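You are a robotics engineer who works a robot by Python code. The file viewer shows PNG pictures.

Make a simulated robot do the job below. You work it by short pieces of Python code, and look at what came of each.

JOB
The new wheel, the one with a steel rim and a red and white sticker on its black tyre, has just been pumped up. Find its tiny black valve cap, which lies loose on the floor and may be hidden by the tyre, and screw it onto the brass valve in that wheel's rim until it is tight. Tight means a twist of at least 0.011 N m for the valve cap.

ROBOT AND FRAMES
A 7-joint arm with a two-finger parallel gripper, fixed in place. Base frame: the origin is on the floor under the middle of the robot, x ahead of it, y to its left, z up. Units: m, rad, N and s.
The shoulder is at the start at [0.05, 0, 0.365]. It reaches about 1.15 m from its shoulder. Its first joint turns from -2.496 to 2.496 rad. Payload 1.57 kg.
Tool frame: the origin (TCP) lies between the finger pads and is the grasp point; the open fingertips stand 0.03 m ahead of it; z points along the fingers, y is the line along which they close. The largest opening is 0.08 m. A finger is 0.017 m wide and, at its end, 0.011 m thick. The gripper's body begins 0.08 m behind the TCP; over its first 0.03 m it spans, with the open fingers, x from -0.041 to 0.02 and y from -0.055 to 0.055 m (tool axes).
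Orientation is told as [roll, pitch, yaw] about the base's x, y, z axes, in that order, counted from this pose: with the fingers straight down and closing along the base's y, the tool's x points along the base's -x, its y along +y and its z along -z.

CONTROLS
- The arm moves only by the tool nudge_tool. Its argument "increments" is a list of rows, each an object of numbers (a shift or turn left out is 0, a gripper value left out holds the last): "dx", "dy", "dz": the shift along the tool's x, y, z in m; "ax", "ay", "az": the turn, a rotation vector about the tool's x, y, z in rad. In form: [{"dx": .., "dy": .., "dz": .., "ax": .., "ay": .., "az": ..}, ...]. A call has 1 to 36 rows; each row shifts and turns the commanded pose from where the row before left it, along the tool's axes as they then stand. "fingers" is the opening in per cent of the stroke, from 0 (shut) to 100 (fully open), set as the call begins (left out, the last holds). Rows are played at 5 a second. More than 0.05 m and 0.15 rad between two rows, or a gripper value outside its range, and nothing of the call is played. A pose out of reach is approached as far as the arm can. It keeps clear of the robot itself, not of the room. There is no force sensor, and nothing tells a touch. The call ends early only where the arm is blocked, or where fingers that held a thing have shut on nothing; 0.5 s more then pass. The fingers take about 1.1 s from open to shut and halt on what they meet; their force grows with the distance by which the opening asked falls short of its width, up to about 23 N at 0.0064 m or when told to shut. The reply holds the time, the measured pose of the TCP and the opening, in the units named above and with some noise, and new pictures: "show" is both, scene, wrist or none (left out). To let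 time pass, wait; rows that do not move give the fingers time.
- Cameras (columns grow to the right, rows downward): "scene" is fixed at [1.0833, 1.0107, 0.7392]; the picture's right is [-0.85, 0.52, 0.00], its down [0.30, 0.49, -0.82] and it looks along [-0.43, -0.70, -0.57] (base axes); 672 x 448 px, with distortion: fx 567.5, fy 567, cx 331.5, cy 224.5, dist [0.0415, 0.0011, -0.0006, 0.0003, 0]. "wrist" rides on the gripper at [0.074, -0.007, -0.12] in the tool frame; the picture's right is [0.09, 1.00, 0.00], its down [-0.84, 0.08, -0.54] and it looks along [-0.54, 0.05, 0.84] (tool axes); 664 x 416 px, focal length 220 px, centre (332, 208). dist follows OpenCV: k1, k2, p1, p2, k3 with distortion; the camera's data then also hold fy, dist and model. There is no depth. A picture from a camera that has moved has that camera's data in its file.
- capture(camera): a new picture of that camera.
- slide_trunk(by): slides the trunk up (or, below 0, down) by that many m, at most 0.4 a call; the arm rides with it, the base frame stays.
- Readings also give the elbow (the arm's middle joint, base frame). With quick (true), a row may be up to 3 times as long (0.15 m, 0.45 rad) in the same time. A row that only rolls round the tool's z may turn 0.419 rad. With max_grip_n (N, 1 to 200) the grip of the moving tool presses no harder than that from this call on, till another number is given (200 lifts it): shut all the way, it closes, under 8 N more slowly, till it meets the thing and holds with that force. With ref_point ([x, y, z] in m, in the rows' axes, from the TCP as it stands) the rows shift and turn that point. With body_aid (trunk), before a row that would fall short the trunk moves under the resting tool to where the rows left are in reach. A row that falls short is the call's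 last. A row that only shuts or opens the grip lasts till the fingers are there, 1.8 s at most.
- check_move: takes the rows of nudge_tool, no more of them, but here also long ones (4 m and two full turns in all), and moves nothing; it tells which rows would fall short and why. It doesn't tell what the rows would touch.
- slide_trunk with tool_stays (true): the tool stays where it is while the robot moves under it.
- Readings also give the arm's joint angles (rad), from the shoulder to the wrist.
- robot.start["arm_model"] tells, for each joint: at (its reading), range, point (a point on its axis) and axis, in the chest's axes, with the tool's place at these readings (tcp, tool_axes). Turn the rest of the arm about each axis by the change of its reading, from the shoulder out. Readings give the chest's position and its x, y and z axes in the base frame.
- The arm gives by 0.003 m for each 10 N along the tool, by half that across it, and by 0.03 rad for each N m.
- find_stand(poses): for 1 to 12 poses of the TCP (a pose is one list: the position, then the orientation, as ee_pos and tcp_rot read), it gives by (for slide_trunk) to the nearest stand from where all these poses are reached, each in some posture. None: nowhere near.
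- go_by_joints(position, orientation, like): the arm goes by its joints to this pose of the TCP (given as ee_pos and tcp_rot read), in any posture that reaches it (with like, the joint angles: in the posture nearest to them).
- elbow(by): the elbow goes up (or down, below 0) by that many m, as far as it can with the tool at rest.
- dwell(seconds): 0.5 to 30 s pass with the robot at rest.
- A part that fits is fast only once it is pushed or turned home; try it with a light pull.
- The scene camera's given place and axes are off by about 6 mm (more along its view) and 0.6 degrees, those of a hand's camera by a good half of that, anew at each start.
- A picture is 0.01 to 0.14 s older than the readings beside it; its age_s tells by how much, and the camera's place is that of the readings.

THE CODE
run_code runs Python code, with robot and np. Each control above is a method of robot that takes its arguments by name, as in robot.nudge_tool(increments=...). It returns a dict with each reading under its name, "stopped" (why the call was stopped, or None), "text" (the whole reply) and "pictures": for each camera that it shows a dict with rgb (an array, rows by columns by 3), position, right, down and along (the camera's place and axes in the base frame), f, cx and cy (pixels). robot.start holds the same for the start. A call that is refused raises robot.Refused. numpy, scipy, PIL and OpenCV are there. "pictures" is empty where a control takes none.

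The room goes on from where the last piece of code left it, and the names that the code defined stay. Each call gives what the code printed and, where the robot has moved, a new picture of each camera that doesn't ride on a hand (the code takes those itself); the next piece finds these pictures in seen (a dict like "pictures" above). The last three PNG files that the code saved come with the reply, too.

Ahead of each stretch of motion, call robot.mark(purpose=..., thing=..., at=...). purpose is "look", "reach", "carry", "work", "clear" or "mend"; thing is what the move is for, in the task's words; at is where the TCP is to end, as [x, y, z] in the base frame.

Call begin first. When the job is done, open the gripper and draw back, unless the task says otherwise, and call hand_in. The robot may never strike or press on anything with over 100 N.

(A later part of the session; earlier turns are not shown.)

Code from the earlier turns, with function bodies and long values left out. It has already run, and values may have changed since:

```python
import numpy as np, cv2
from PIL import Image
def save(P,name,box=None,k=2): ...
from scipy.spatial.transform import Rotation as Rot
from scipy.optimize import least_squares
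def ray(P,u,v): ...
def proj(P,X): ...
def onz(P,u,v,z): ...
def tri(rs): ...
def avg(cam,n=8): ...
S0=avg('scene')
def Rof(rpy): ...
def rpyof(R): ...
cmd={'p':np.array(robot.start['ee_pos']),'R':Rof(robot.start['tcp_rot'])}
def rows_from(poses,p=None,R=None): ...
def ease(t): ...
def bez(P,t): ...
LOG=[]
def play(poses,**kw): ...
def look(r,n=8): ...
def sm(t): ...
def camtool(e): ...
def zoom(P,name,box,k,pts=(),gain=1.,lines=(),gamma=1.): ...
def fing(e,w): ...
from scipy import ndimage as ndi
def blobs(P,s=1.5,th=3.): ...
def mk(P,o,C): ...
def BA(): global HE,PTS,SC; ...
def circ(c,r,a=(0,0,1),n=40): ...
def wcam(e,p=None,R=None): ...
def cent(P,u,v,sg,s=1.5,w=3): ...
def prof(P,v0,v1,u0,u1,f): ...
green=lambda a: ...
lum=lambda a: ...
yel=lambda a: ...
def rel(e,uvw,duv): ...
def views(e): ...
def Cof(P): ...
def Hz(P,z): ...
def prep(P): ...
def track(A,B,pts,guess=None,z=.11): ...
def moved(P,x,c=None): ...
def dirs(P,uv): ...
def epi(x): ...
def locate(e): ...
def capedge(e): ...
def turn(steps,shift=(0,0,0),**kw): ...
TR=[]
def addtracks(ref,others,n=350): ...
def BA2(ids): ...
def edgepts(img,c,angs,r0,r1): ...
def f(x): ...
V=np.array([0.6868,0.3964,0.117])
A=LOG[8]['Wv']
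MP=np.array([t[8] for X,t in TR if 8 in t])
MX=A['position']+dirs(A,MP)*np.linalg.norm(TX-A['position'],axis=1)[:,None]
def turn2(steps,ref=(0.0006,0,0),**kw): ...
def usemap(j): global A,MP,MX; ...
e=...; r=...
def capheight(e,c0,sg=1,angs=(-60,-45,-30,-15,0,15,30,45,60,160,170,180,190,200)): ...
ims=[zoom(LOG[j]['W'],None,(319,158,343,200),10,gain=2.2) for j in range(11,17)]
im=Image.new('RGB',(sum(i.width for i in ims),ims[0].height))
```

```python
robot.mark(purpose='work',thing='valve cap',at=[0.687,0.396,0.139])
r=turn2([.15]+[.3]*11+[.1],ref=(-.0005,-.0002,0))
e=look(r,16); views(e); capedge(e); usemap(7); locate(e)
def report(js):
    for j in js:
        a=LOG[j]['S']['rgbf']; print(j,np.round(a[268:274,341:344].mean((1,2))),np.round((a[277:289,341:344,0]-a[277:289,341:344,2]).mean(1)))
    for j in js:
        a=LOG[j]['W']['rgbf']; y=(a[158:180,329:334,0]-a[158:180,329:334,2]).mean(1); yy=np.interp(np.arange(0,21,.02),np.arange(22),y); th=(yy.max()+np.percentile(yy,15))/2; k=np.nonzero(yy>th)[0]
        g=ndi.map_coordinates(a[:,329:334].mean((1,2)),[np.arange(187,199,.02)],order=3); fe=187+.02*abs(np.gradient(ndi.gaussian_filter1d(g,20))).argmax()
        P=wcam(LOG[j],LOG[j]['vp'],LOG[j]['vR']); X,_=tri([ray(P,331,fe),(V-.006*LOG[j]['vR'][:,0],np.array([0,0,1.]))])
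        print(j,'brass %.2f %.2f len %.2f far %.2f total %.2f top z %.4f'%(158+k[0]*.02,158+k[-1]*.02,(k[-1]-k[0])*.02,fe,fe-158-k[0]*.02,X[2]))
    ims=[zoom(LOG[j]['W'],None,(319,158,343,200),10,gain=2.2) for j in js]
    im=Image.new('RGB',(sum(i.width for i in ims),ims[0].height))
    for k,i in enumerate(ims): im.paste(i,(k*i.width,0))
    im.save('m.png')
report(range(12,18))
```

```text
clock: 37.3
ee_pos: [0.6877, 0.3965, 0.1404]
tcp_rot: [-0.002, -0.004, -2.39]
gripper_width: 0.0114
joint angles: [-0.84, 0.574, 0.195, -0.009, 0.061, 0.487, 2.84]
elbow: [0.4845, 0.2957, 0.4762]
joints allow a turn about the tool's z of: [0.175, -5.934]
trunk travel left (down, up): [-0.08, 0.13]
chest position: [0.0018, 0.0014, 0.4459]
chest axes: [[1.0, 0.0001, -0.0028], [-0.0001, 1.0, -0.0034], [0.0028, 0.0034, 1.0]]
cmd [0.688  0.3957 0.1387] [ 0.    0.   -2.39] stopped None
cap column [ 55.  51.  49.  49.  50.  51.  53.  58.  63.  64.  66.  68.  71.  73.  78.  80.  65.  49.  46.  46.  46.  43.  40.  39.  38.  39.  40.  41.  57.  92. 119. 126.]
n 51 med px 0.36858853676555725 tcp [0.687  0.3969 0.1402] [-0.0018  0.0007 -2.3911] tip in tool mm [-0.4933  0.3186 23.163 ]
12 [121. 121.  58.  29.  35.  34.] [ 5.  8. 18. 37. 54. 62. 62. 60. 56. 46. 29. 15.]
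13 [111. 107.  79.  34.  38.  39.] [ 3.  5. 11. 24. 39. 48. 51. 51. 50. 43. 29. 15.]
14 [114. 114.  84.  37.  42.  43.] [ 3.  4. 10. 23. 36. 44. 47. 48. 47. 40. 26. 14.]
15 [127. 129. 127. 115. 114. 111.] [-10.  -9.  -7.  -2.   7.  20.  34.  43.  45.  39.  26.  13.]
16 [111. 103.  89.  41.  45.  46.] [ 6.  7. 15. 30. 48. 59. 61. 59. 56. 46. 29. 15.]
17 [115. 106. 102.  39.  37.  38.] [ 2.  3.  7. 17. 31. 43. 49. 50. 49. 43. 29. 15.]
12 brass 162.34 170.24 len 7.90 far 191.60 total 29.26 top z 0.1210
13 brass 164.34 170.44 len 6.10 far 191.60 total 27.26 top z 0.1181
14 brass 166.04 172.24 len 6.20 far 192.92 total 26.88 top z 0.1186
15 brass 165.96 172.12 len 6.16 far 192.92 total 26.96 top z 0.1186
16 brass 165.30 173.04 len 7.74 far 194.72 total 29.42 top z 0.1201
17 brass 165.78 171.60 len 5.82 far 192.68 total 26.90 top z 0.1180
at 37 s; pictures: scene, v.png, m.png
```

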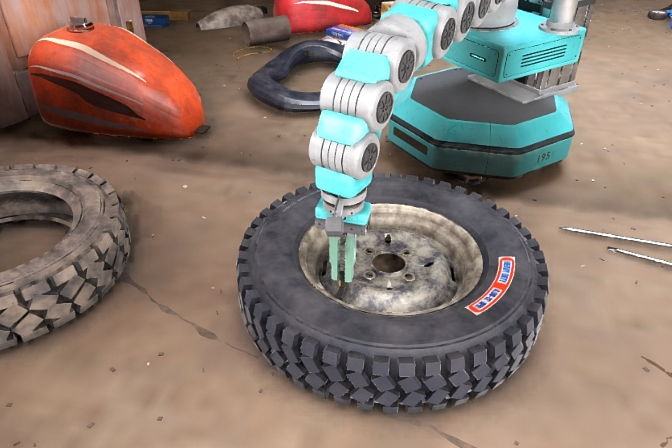

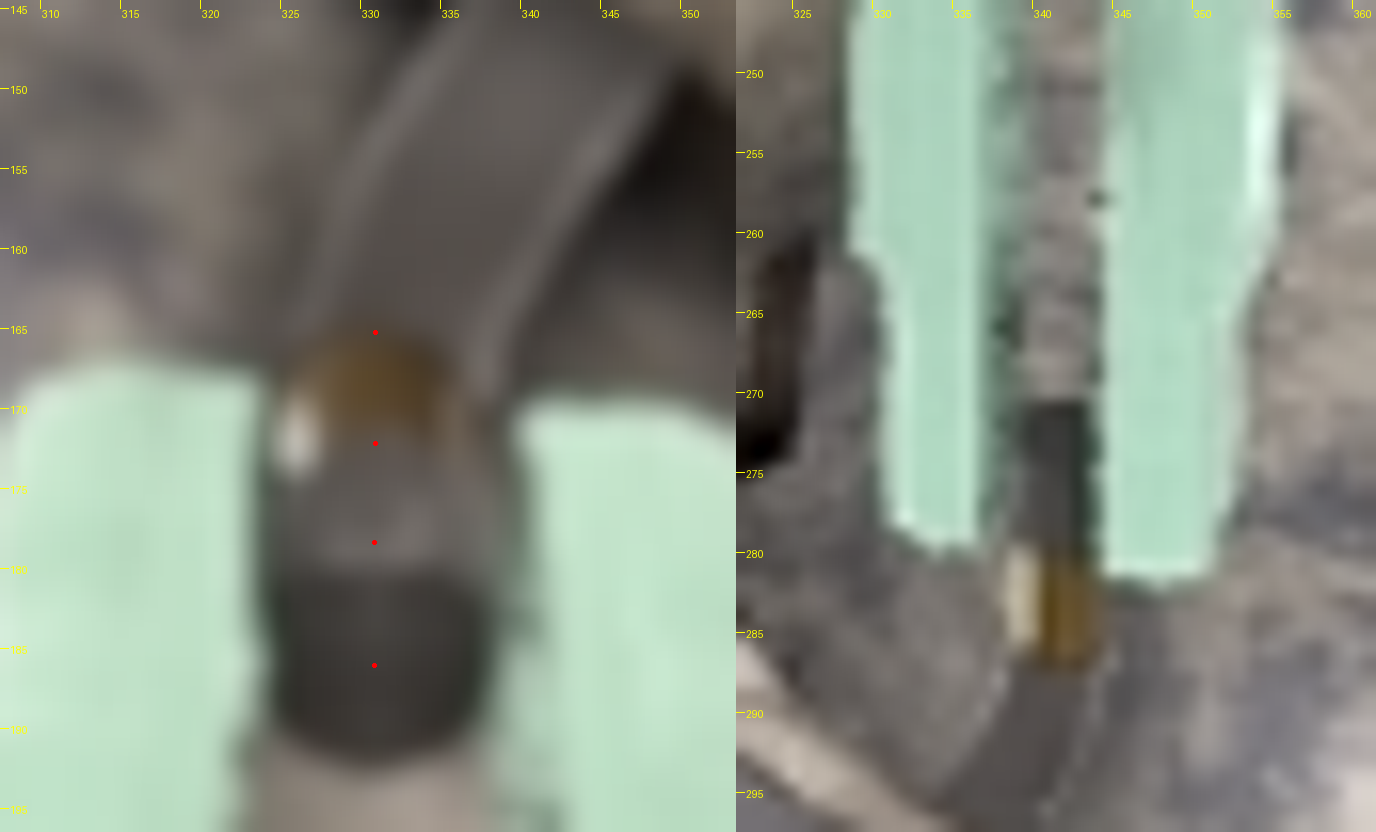

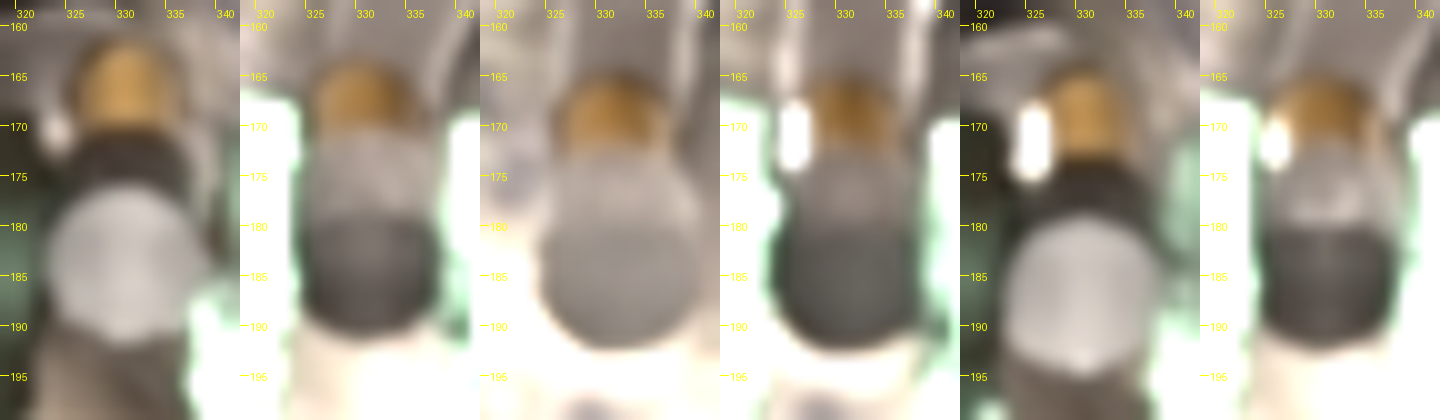

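```python
robot.mark(purpose='work',thing='valve cap',at=[0.687,0.396,0.1395])
def windback(total=5.85,z=None):
    R=cmd['R']; p=cmd['p'].copy(); poses=[]
    n=int(np.ceil((total-.34)/.41)); steps=[0,-.2]+[-(total-.34)/n]*n+[-.14]
    for i,a in enumerate(steps):
        R=R@Rot.from_rotvec([0,0,a]).as_matrix()
        poses.append((p if i<len(steps)-1 else np.array([.6874,.3954,p[2] if z is None else z]),R))
    rows=[{k:v for k,v in r.items() if abs(v)>1e-9} or {'dz':0.} for r in rows_from(poses)]
    r=robot.nudge_tool(increments=rows,fingers=27); cmd['p'],cmd['R']=poses[-1]; print(r['text'],r['stopped']); return r
r=windback()
e=look(r,16); views(e); usemap(7); locate(e); report([13,14,17,18])
```

```text
clock: 41.7
ee_pos: [0.6877, 0.3962, 0.1402]
tcp_rot: [0.002, 0.002, -2.825]
gripper_width: 0.0217
joint angles: [-0.237, 0.579, -0.218, -0.016, -0.073, 0.492, -2.782]
elbow: [0.5074, 0.2504, 0.4725]
joints allow a turn about the tool's z of: [5.934, -0.175]
trunk travel left (down, up): [-0.08, 0.13]
chest position: [0.0005, 0.0007, 0.4441]
chest axes: [[1.0, 0.0002, -0.0031], [-0.0002, 1.0, -0.0029], [0.0031, 0.0029, 1.0]] None
n 95 med px 0.18032456757124748 tcp [0.687  0.3967 0.1399] [ 0.004   0.0029 -2.8225] tip in tool mm [-0.3355  0.1538 22.9485]
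13 [111. 107.  79.  34.  38.  39.] [ 3.  5. 11. 24. 39. 48. 51. 51. 50. 43. 29. 15.]
14 [114. 114.  84.  37.  42.  43.] [ 3.  4. 10. 23. 36. 44. 47. 48. 47. 40. 26. 14.]
17 [115. 106. 102.  39.  37.  38.] [ 2.  3.  7. 17. 31. 43. 49. 50. 49. 43. 29. 15.]
18 [113. 109. 104.  35.  34.  36.] [ 2.  2.  6. 14. 27. 38. 44. 47. 47. 40. 26. 13.]
13 brass 164.34 170.44 len 6.10 far 191.60 total 27.26 top z 0.1181
14 brass 166.04 172.24 len 6.20 far 192.92 total 26.88 top z 0.1186
17 brass 165.78 171.60 len 5.82 far 192.68 total 26.90 top z 0.1180
18 brass 166.10 171.58 len 5.48 far 192.56 total 26.46 top z 0.1179
at 42 s; pictures: scene, v.png, m.png
```

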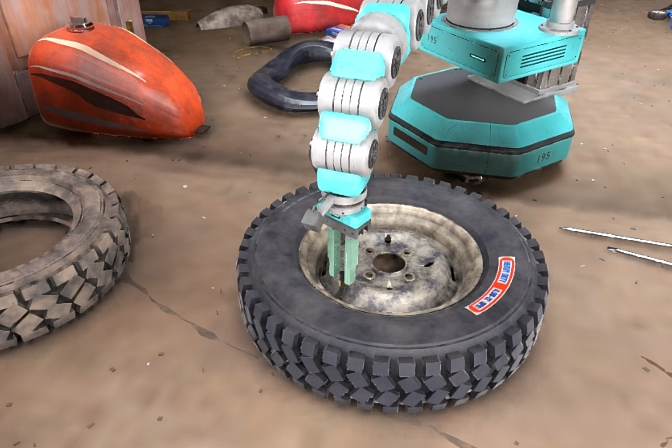

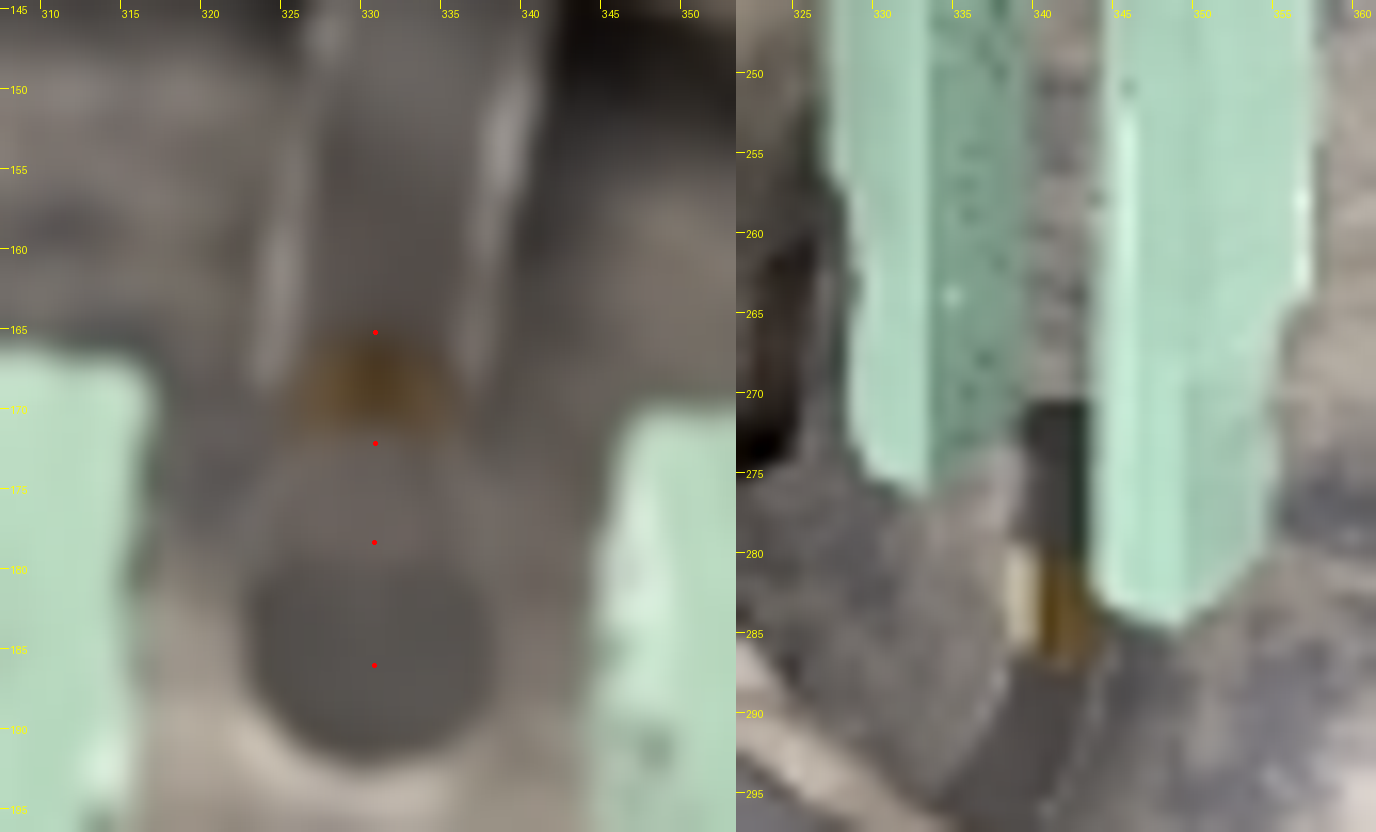

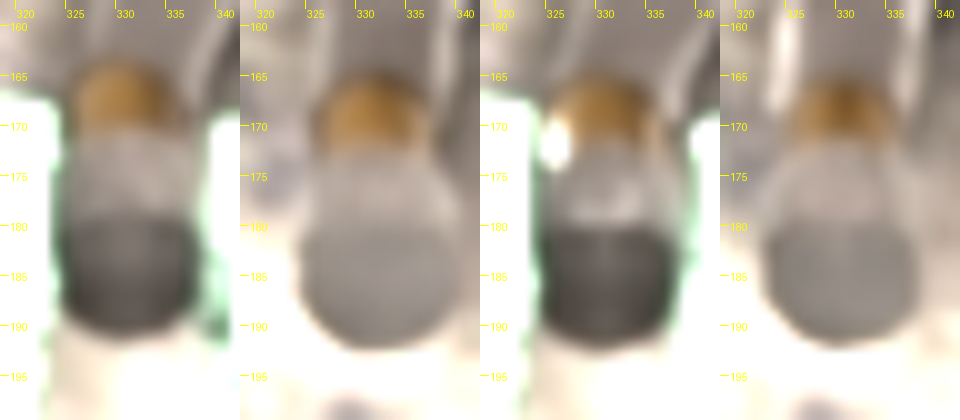

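```python
robot.mark(purpose='work',thing='valve cap',at=[0.687,0.396,0.139])
r=turn([0],fingers=0,max_grip_n=7)
e=look(r,16); locate(e)
if .010<r['gripper_width']<.0125:
    r=turn([.14]+[.3475]*16+[.15],shift=(0,0,-.0007))
    e=look(r,16); views(e); locate(e); report([13,17,18,19,20])
```

```text
clock: 42.8
ee_pos: [0.6879, 0.3965, 0.1407]
tcp_rot: [0.002, 0.0, -2.825]
gripper_width: 0.0117
joint angles: [-0.241, 0.581, -0.216, -0.019, -0.075, 0.496, -2.784]
elbow: [0.5072, 0.2509, 0.4752]
joints allow a turn about the tool's z of: [5.934, -0.175]
trunk travel left (down, up): [-0.08, 0.13]
chest position: [0.0005, 0.0007, 0.4441]
chest axes: [[1.0, 0.0001, -0.003], [-0.0001, 1.0, -0.0029], [0.003, 0.0029, 1.0]]
cmd [0.6874 0.3954 0.1387] [ 0.      0.     -2.8232] stopped None
n 94 med px 0.1587879939175707 tcp [0.6873 0.3972 0.1401] [ 0.0043 -0.0012 -2.8222] tip in tool mm [-0.6917  0.4676 23.0722]
clock: 47.0
ee_pos: [0.6855, 0.3952, 0.1393]
tcp_rot: [-0.001, -0.001, -2.39]
gripper_width: 0.0118
joint angles: [-0.845, 0.572, 0.197, -0.003, 0.058, 0.483, 2.838]
elbow: [0.4821, 0.2973, 0.4769]
joints allow a turn about the tool's z of: [0.175, -5.934]
trunk travel left (down, up): [-0.08, 0.13]
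chest position: [0.0019, 0.0013, 0.4445]
chest axes: [[1.0, 0.0001, -0.0028], [-0.0001, 1.0, -0.0034], [0.0028, 0.0034, 1.0]]
cmd [0.6874 0.3954 0.138 ] [ 0.    0.   -2.39] stopped None
n 51 med px 0.3255575311037795 tcp [0.6863 0.3963 0.1392] [-0.0003  0.0041 -2.3911] tip in tool mm [ 0.3422  0.2397 22.2422]
13 [111. 107.  79.  34.  38.  39.] [ 3.  5. 11. 24. 39. 48. 51. 51. 50. 43. 29. 15.]
17 [115. 106. 102.  39.  37.  38.] [ 2.  3.  7. 17. 31. 43. 49. 50. 49. 43. 29. 15.]
18 [113. 109. 104.  35.  34.  36.] [ 2.  2.  6. 14. 27. 38. 44. 47. 47. 40. 26. 13.]
19 [136. 131. 131. 117. 120. 126.] [-10. -10.  -9.  -4.   5.  19.  33.  43.  45.  39.  26.  13.]
20 [105.  98.  97.  47.  43.  47.] [ 3.  4.  7. 17. 31. 44. 50. 51. 50. 43. 29. 15.]
13 brass 164.34 170.44 len 6.10 far 191.60 total 27.26 top z 0.1181
17 brass 165.78 171.60 len 5.82 far 192.68 total 26.90 top z 0.1180
18 brass 166.10 171.58 len 5.48 far 192.56 total 26.46 top z 0.1179
19 brass 166.06 171.70 len 5.64 far 192.66 total 26.60 top z 0.1175
20 brass 165.10 170.84 len 5.74 far 191.96 total 26.86 top z 0.1175
at 47 s; pictures: scene, v.png, m.png
```

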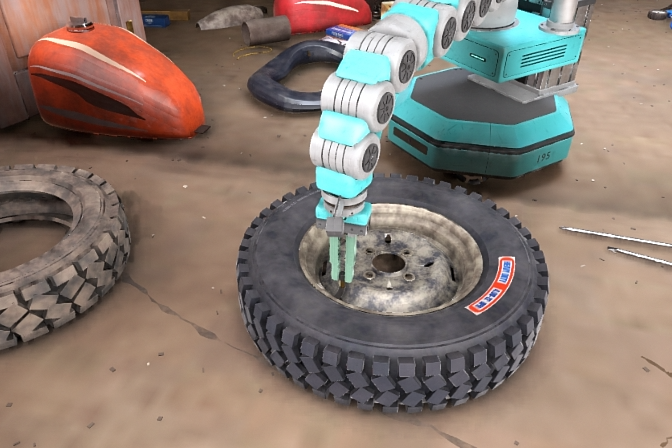

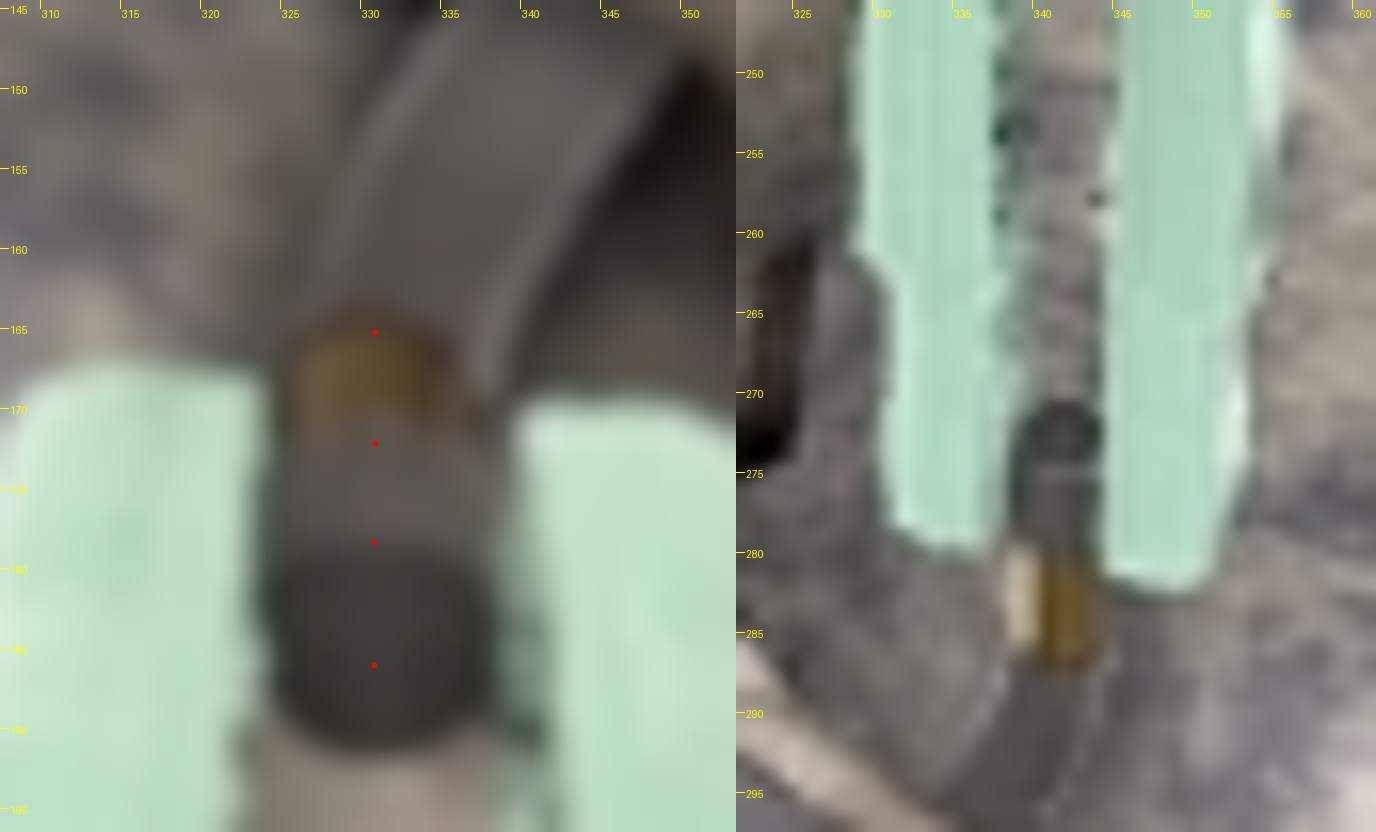

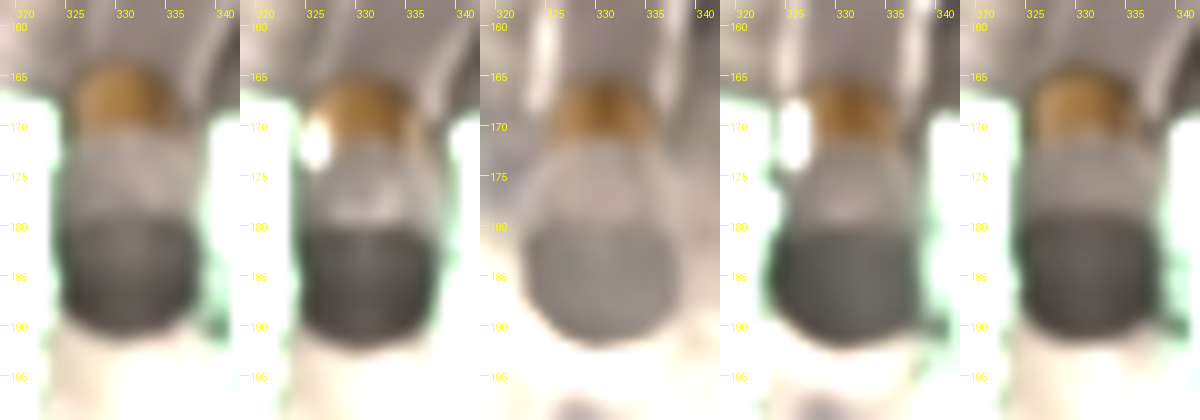

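```python
robot.mark(purpose='work',thing='valve cap',at=[0.687,0.396,0.141])
p0=cmd['p'].copy(); R=cmd['R']
r=play([(p0+[0,0,d],R) for d in(.001,.002,.003)])
e=look(r,16); views(e); locate(e); report([17,20,21]); print('lag mm',1000*(e['vp']-cmd['p']))
```

```text
clock: 47.7
ee_pos: [0.6855, 0.3952, 0.1393]
tcp_rot: [-0.001, -0.003, -2.39]
gripper_width: 0.0118
joint angles: [-0.845, 0.572, 0.197, -0.003, 0.058, 0.483, 2.836]
elbow: [0.4821, 0.2973, 0.4769]
joints allow a turn about the tool's z of: [0.175, -5.934]
trunk travel left (down, up): [-0.08, 0.13]
chest position: [0.0022, 0.0015, 0.4444]
chest axes: [[1.0, -0.0001, -0.0034], [0.0001, 1.0, -0.0037], [0.0034, 0.0037, 1.0]]
cmd [0.6874 0.3954 0.141 ] [ 0.    0.   -2.39] stopped None
n 51 med px 0.2984625319652139 tcp [0.6864 0.3963 0.1394] [-0.001   0.0015 -2.3897] tip in tool mm [ 0.3492  0.1972 22.3853]
17 [115. 106. 102.  39.  37.  38.] [ 2.  3.  7. 17. 31. 43. 49. 50. 49. 43. 29. 15.]
20 [105.  98.  97.  47.  43.  47.] [ 3.  4.  7. 17. 31. 44. 50. 51. 50. 43. 29. 15.]
21 [106.  98.  98.  47.  43.  46.] [ 4.  5.  8. 17. 31. 44. 50. 51. 50. 43. 29. 15.]
17 brass 165.78 171.60 len 5.82 far 192.68 total 26.90 top z 0.1180
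20 brass 165.10 170.84 len 5.74 far 191.96 total 26.86 top z 0.1175
21 brass 165.12 170.78 len 5.66 far 191.94 total 26.82 top z 0.1176
lag mm [-0.9997  0.8664 -1.6001]
at 48 s; pictures: scene, v.png, m.png
```

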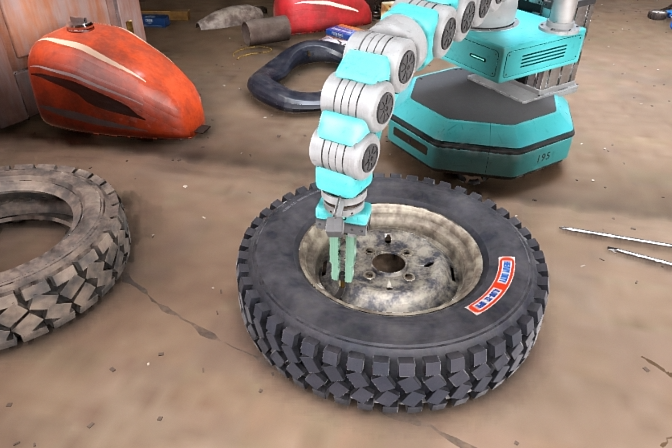

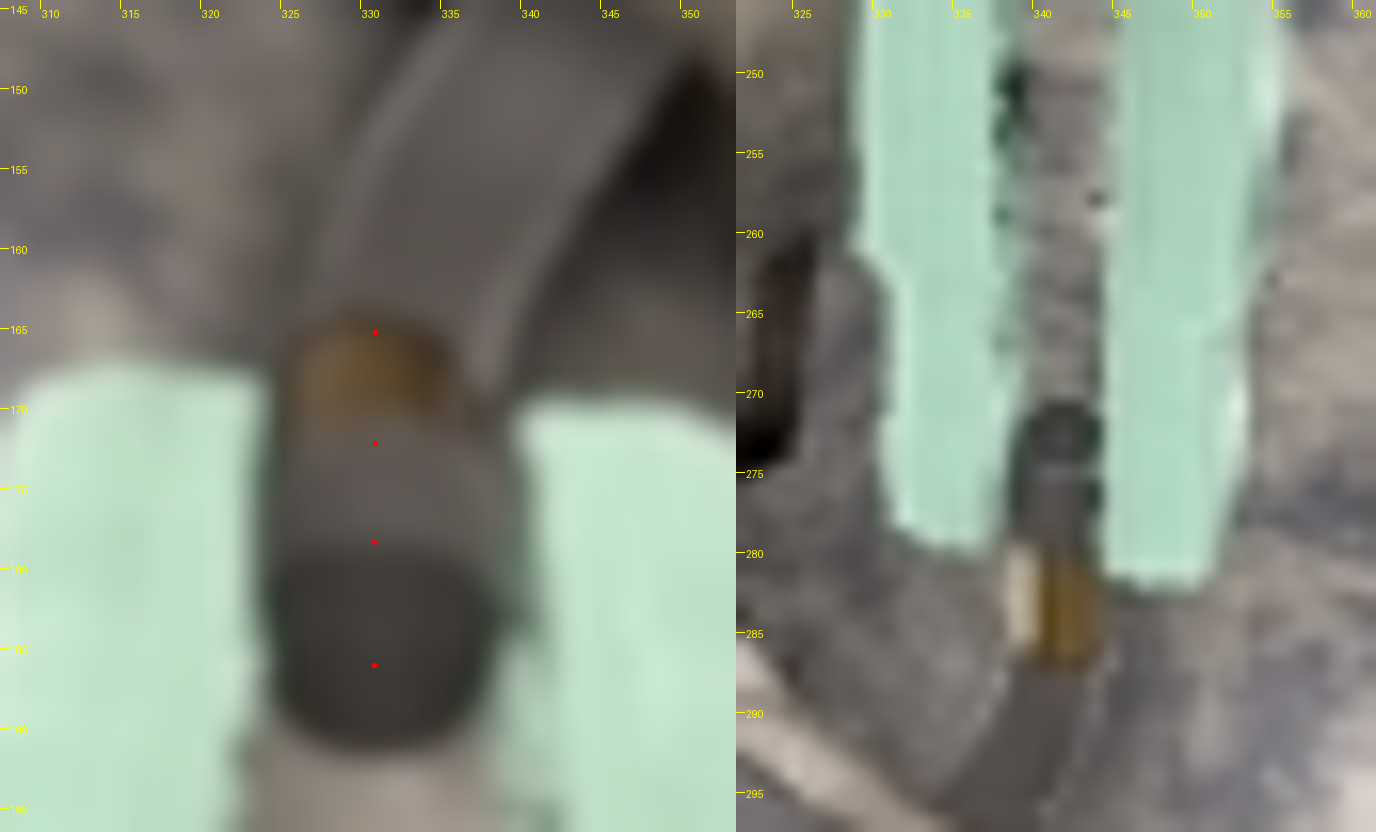

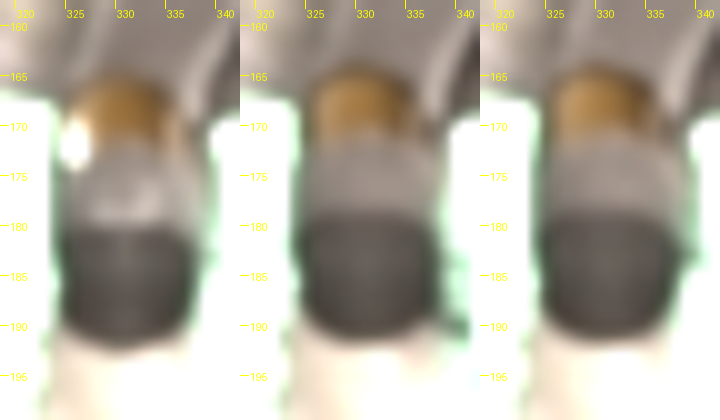

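```python
p0=cmd['p'].copy(); R=cmd['R']; tgt=np.array([p0[0],p0[1],0.27])
robot.mark(purpose='clear',thing='valve cap',at=[float(x) for x in tgt])
n=7
r=play([(p0,R)]+[(p0+(tgt-p0)*ease(i/n),R) for i in range(1,n+1)],fingers=55)
e=look(r,16)
a=zoom(S0,None,(322,256,362,300),14,gamma=.8); b=zoom(e['S'],None,(322,256,362,300),14,gamma=.8)
im=Image.new('RGB',(a.width*2,a.height)); im.paste(a,(0,0)); im.paste(b,(a.width,0)); im.save('v.png')
save(e['W'],'w2.png')
a=e['S']['rgbf']; print(np.round(a[268:274,341:344].mean((1,2))),np.round((a[277:289,341:344,0]-a[277:289,341:344,2]).mean(1)))
save(np.clip(abs(e['S']['rgbf']-S0['rgbf'])*3,0,255).astype(np.uint8),'d.png',k=1.5)
```

```text
clock: 50.6
ee_pos: [0.6854, 0.3965, 0.2724]
tcp_rot: [0.0, 0.0, -2.392]
gripper_width: 0.0436
joint angles: [-0.869, 0.492, 0.211, 0.014, -0.038, 0.532, 2.836]
elbow: [0.474, 0.2917, 0.5797]
joints allow a turn about the tool's z of: [0.175, -6.109]
trunk travel left (down, up): [-0.08, 0.13]
chest position: [0.0019, 0.0013, 0.4446]
chest axes: [[1.0, 0.0, -0.0027], [0.0, 1.0, -0.0033], [0.0027, 0.0033, 1.0]]
cmd [0.6874 0.3954 0.27  ] [ 0.    0.   -2.39] stopped None
[145. 144. 147.  88.  86.  88.] [ 8.  8. 12. 21. 35. 48. 52. 53. 50. 42. 27. 14.]
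at 51 s; pictures: scene, v.png, w2.png, d.png
```

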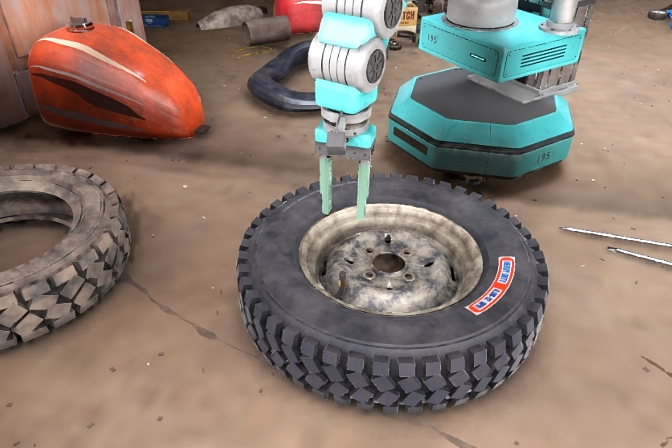

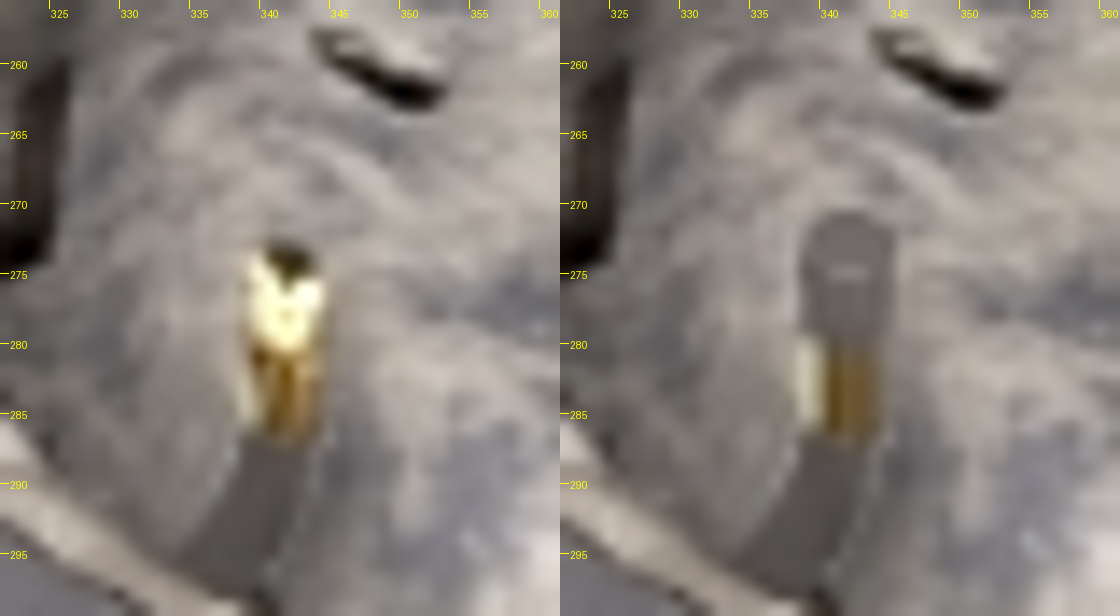

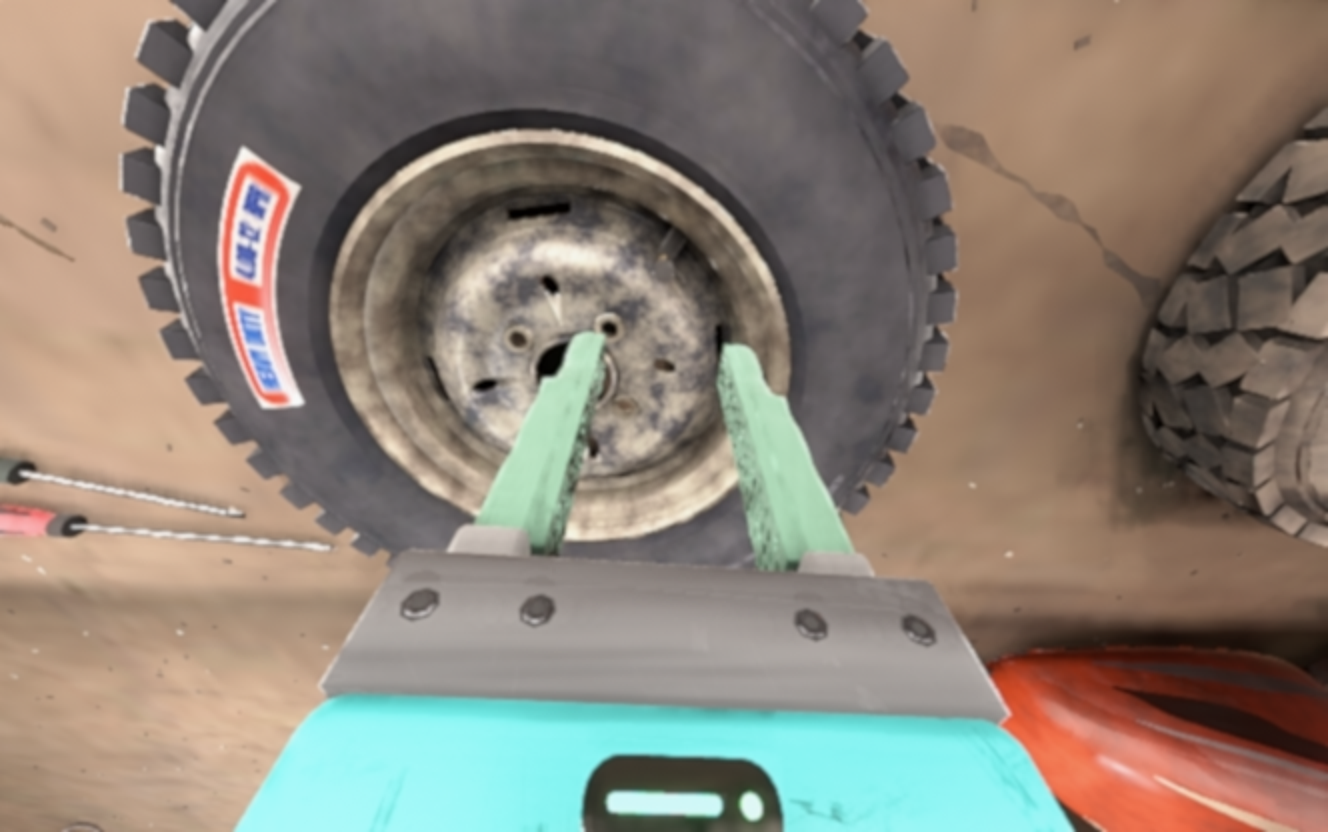

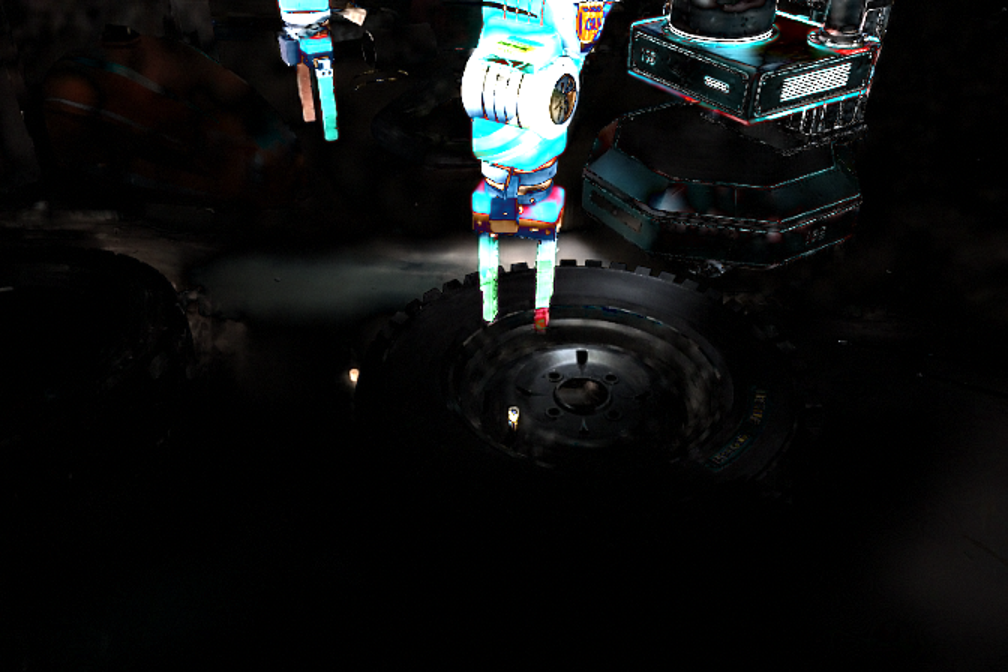

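Request:
hand_in()

```text
Handed in.
```

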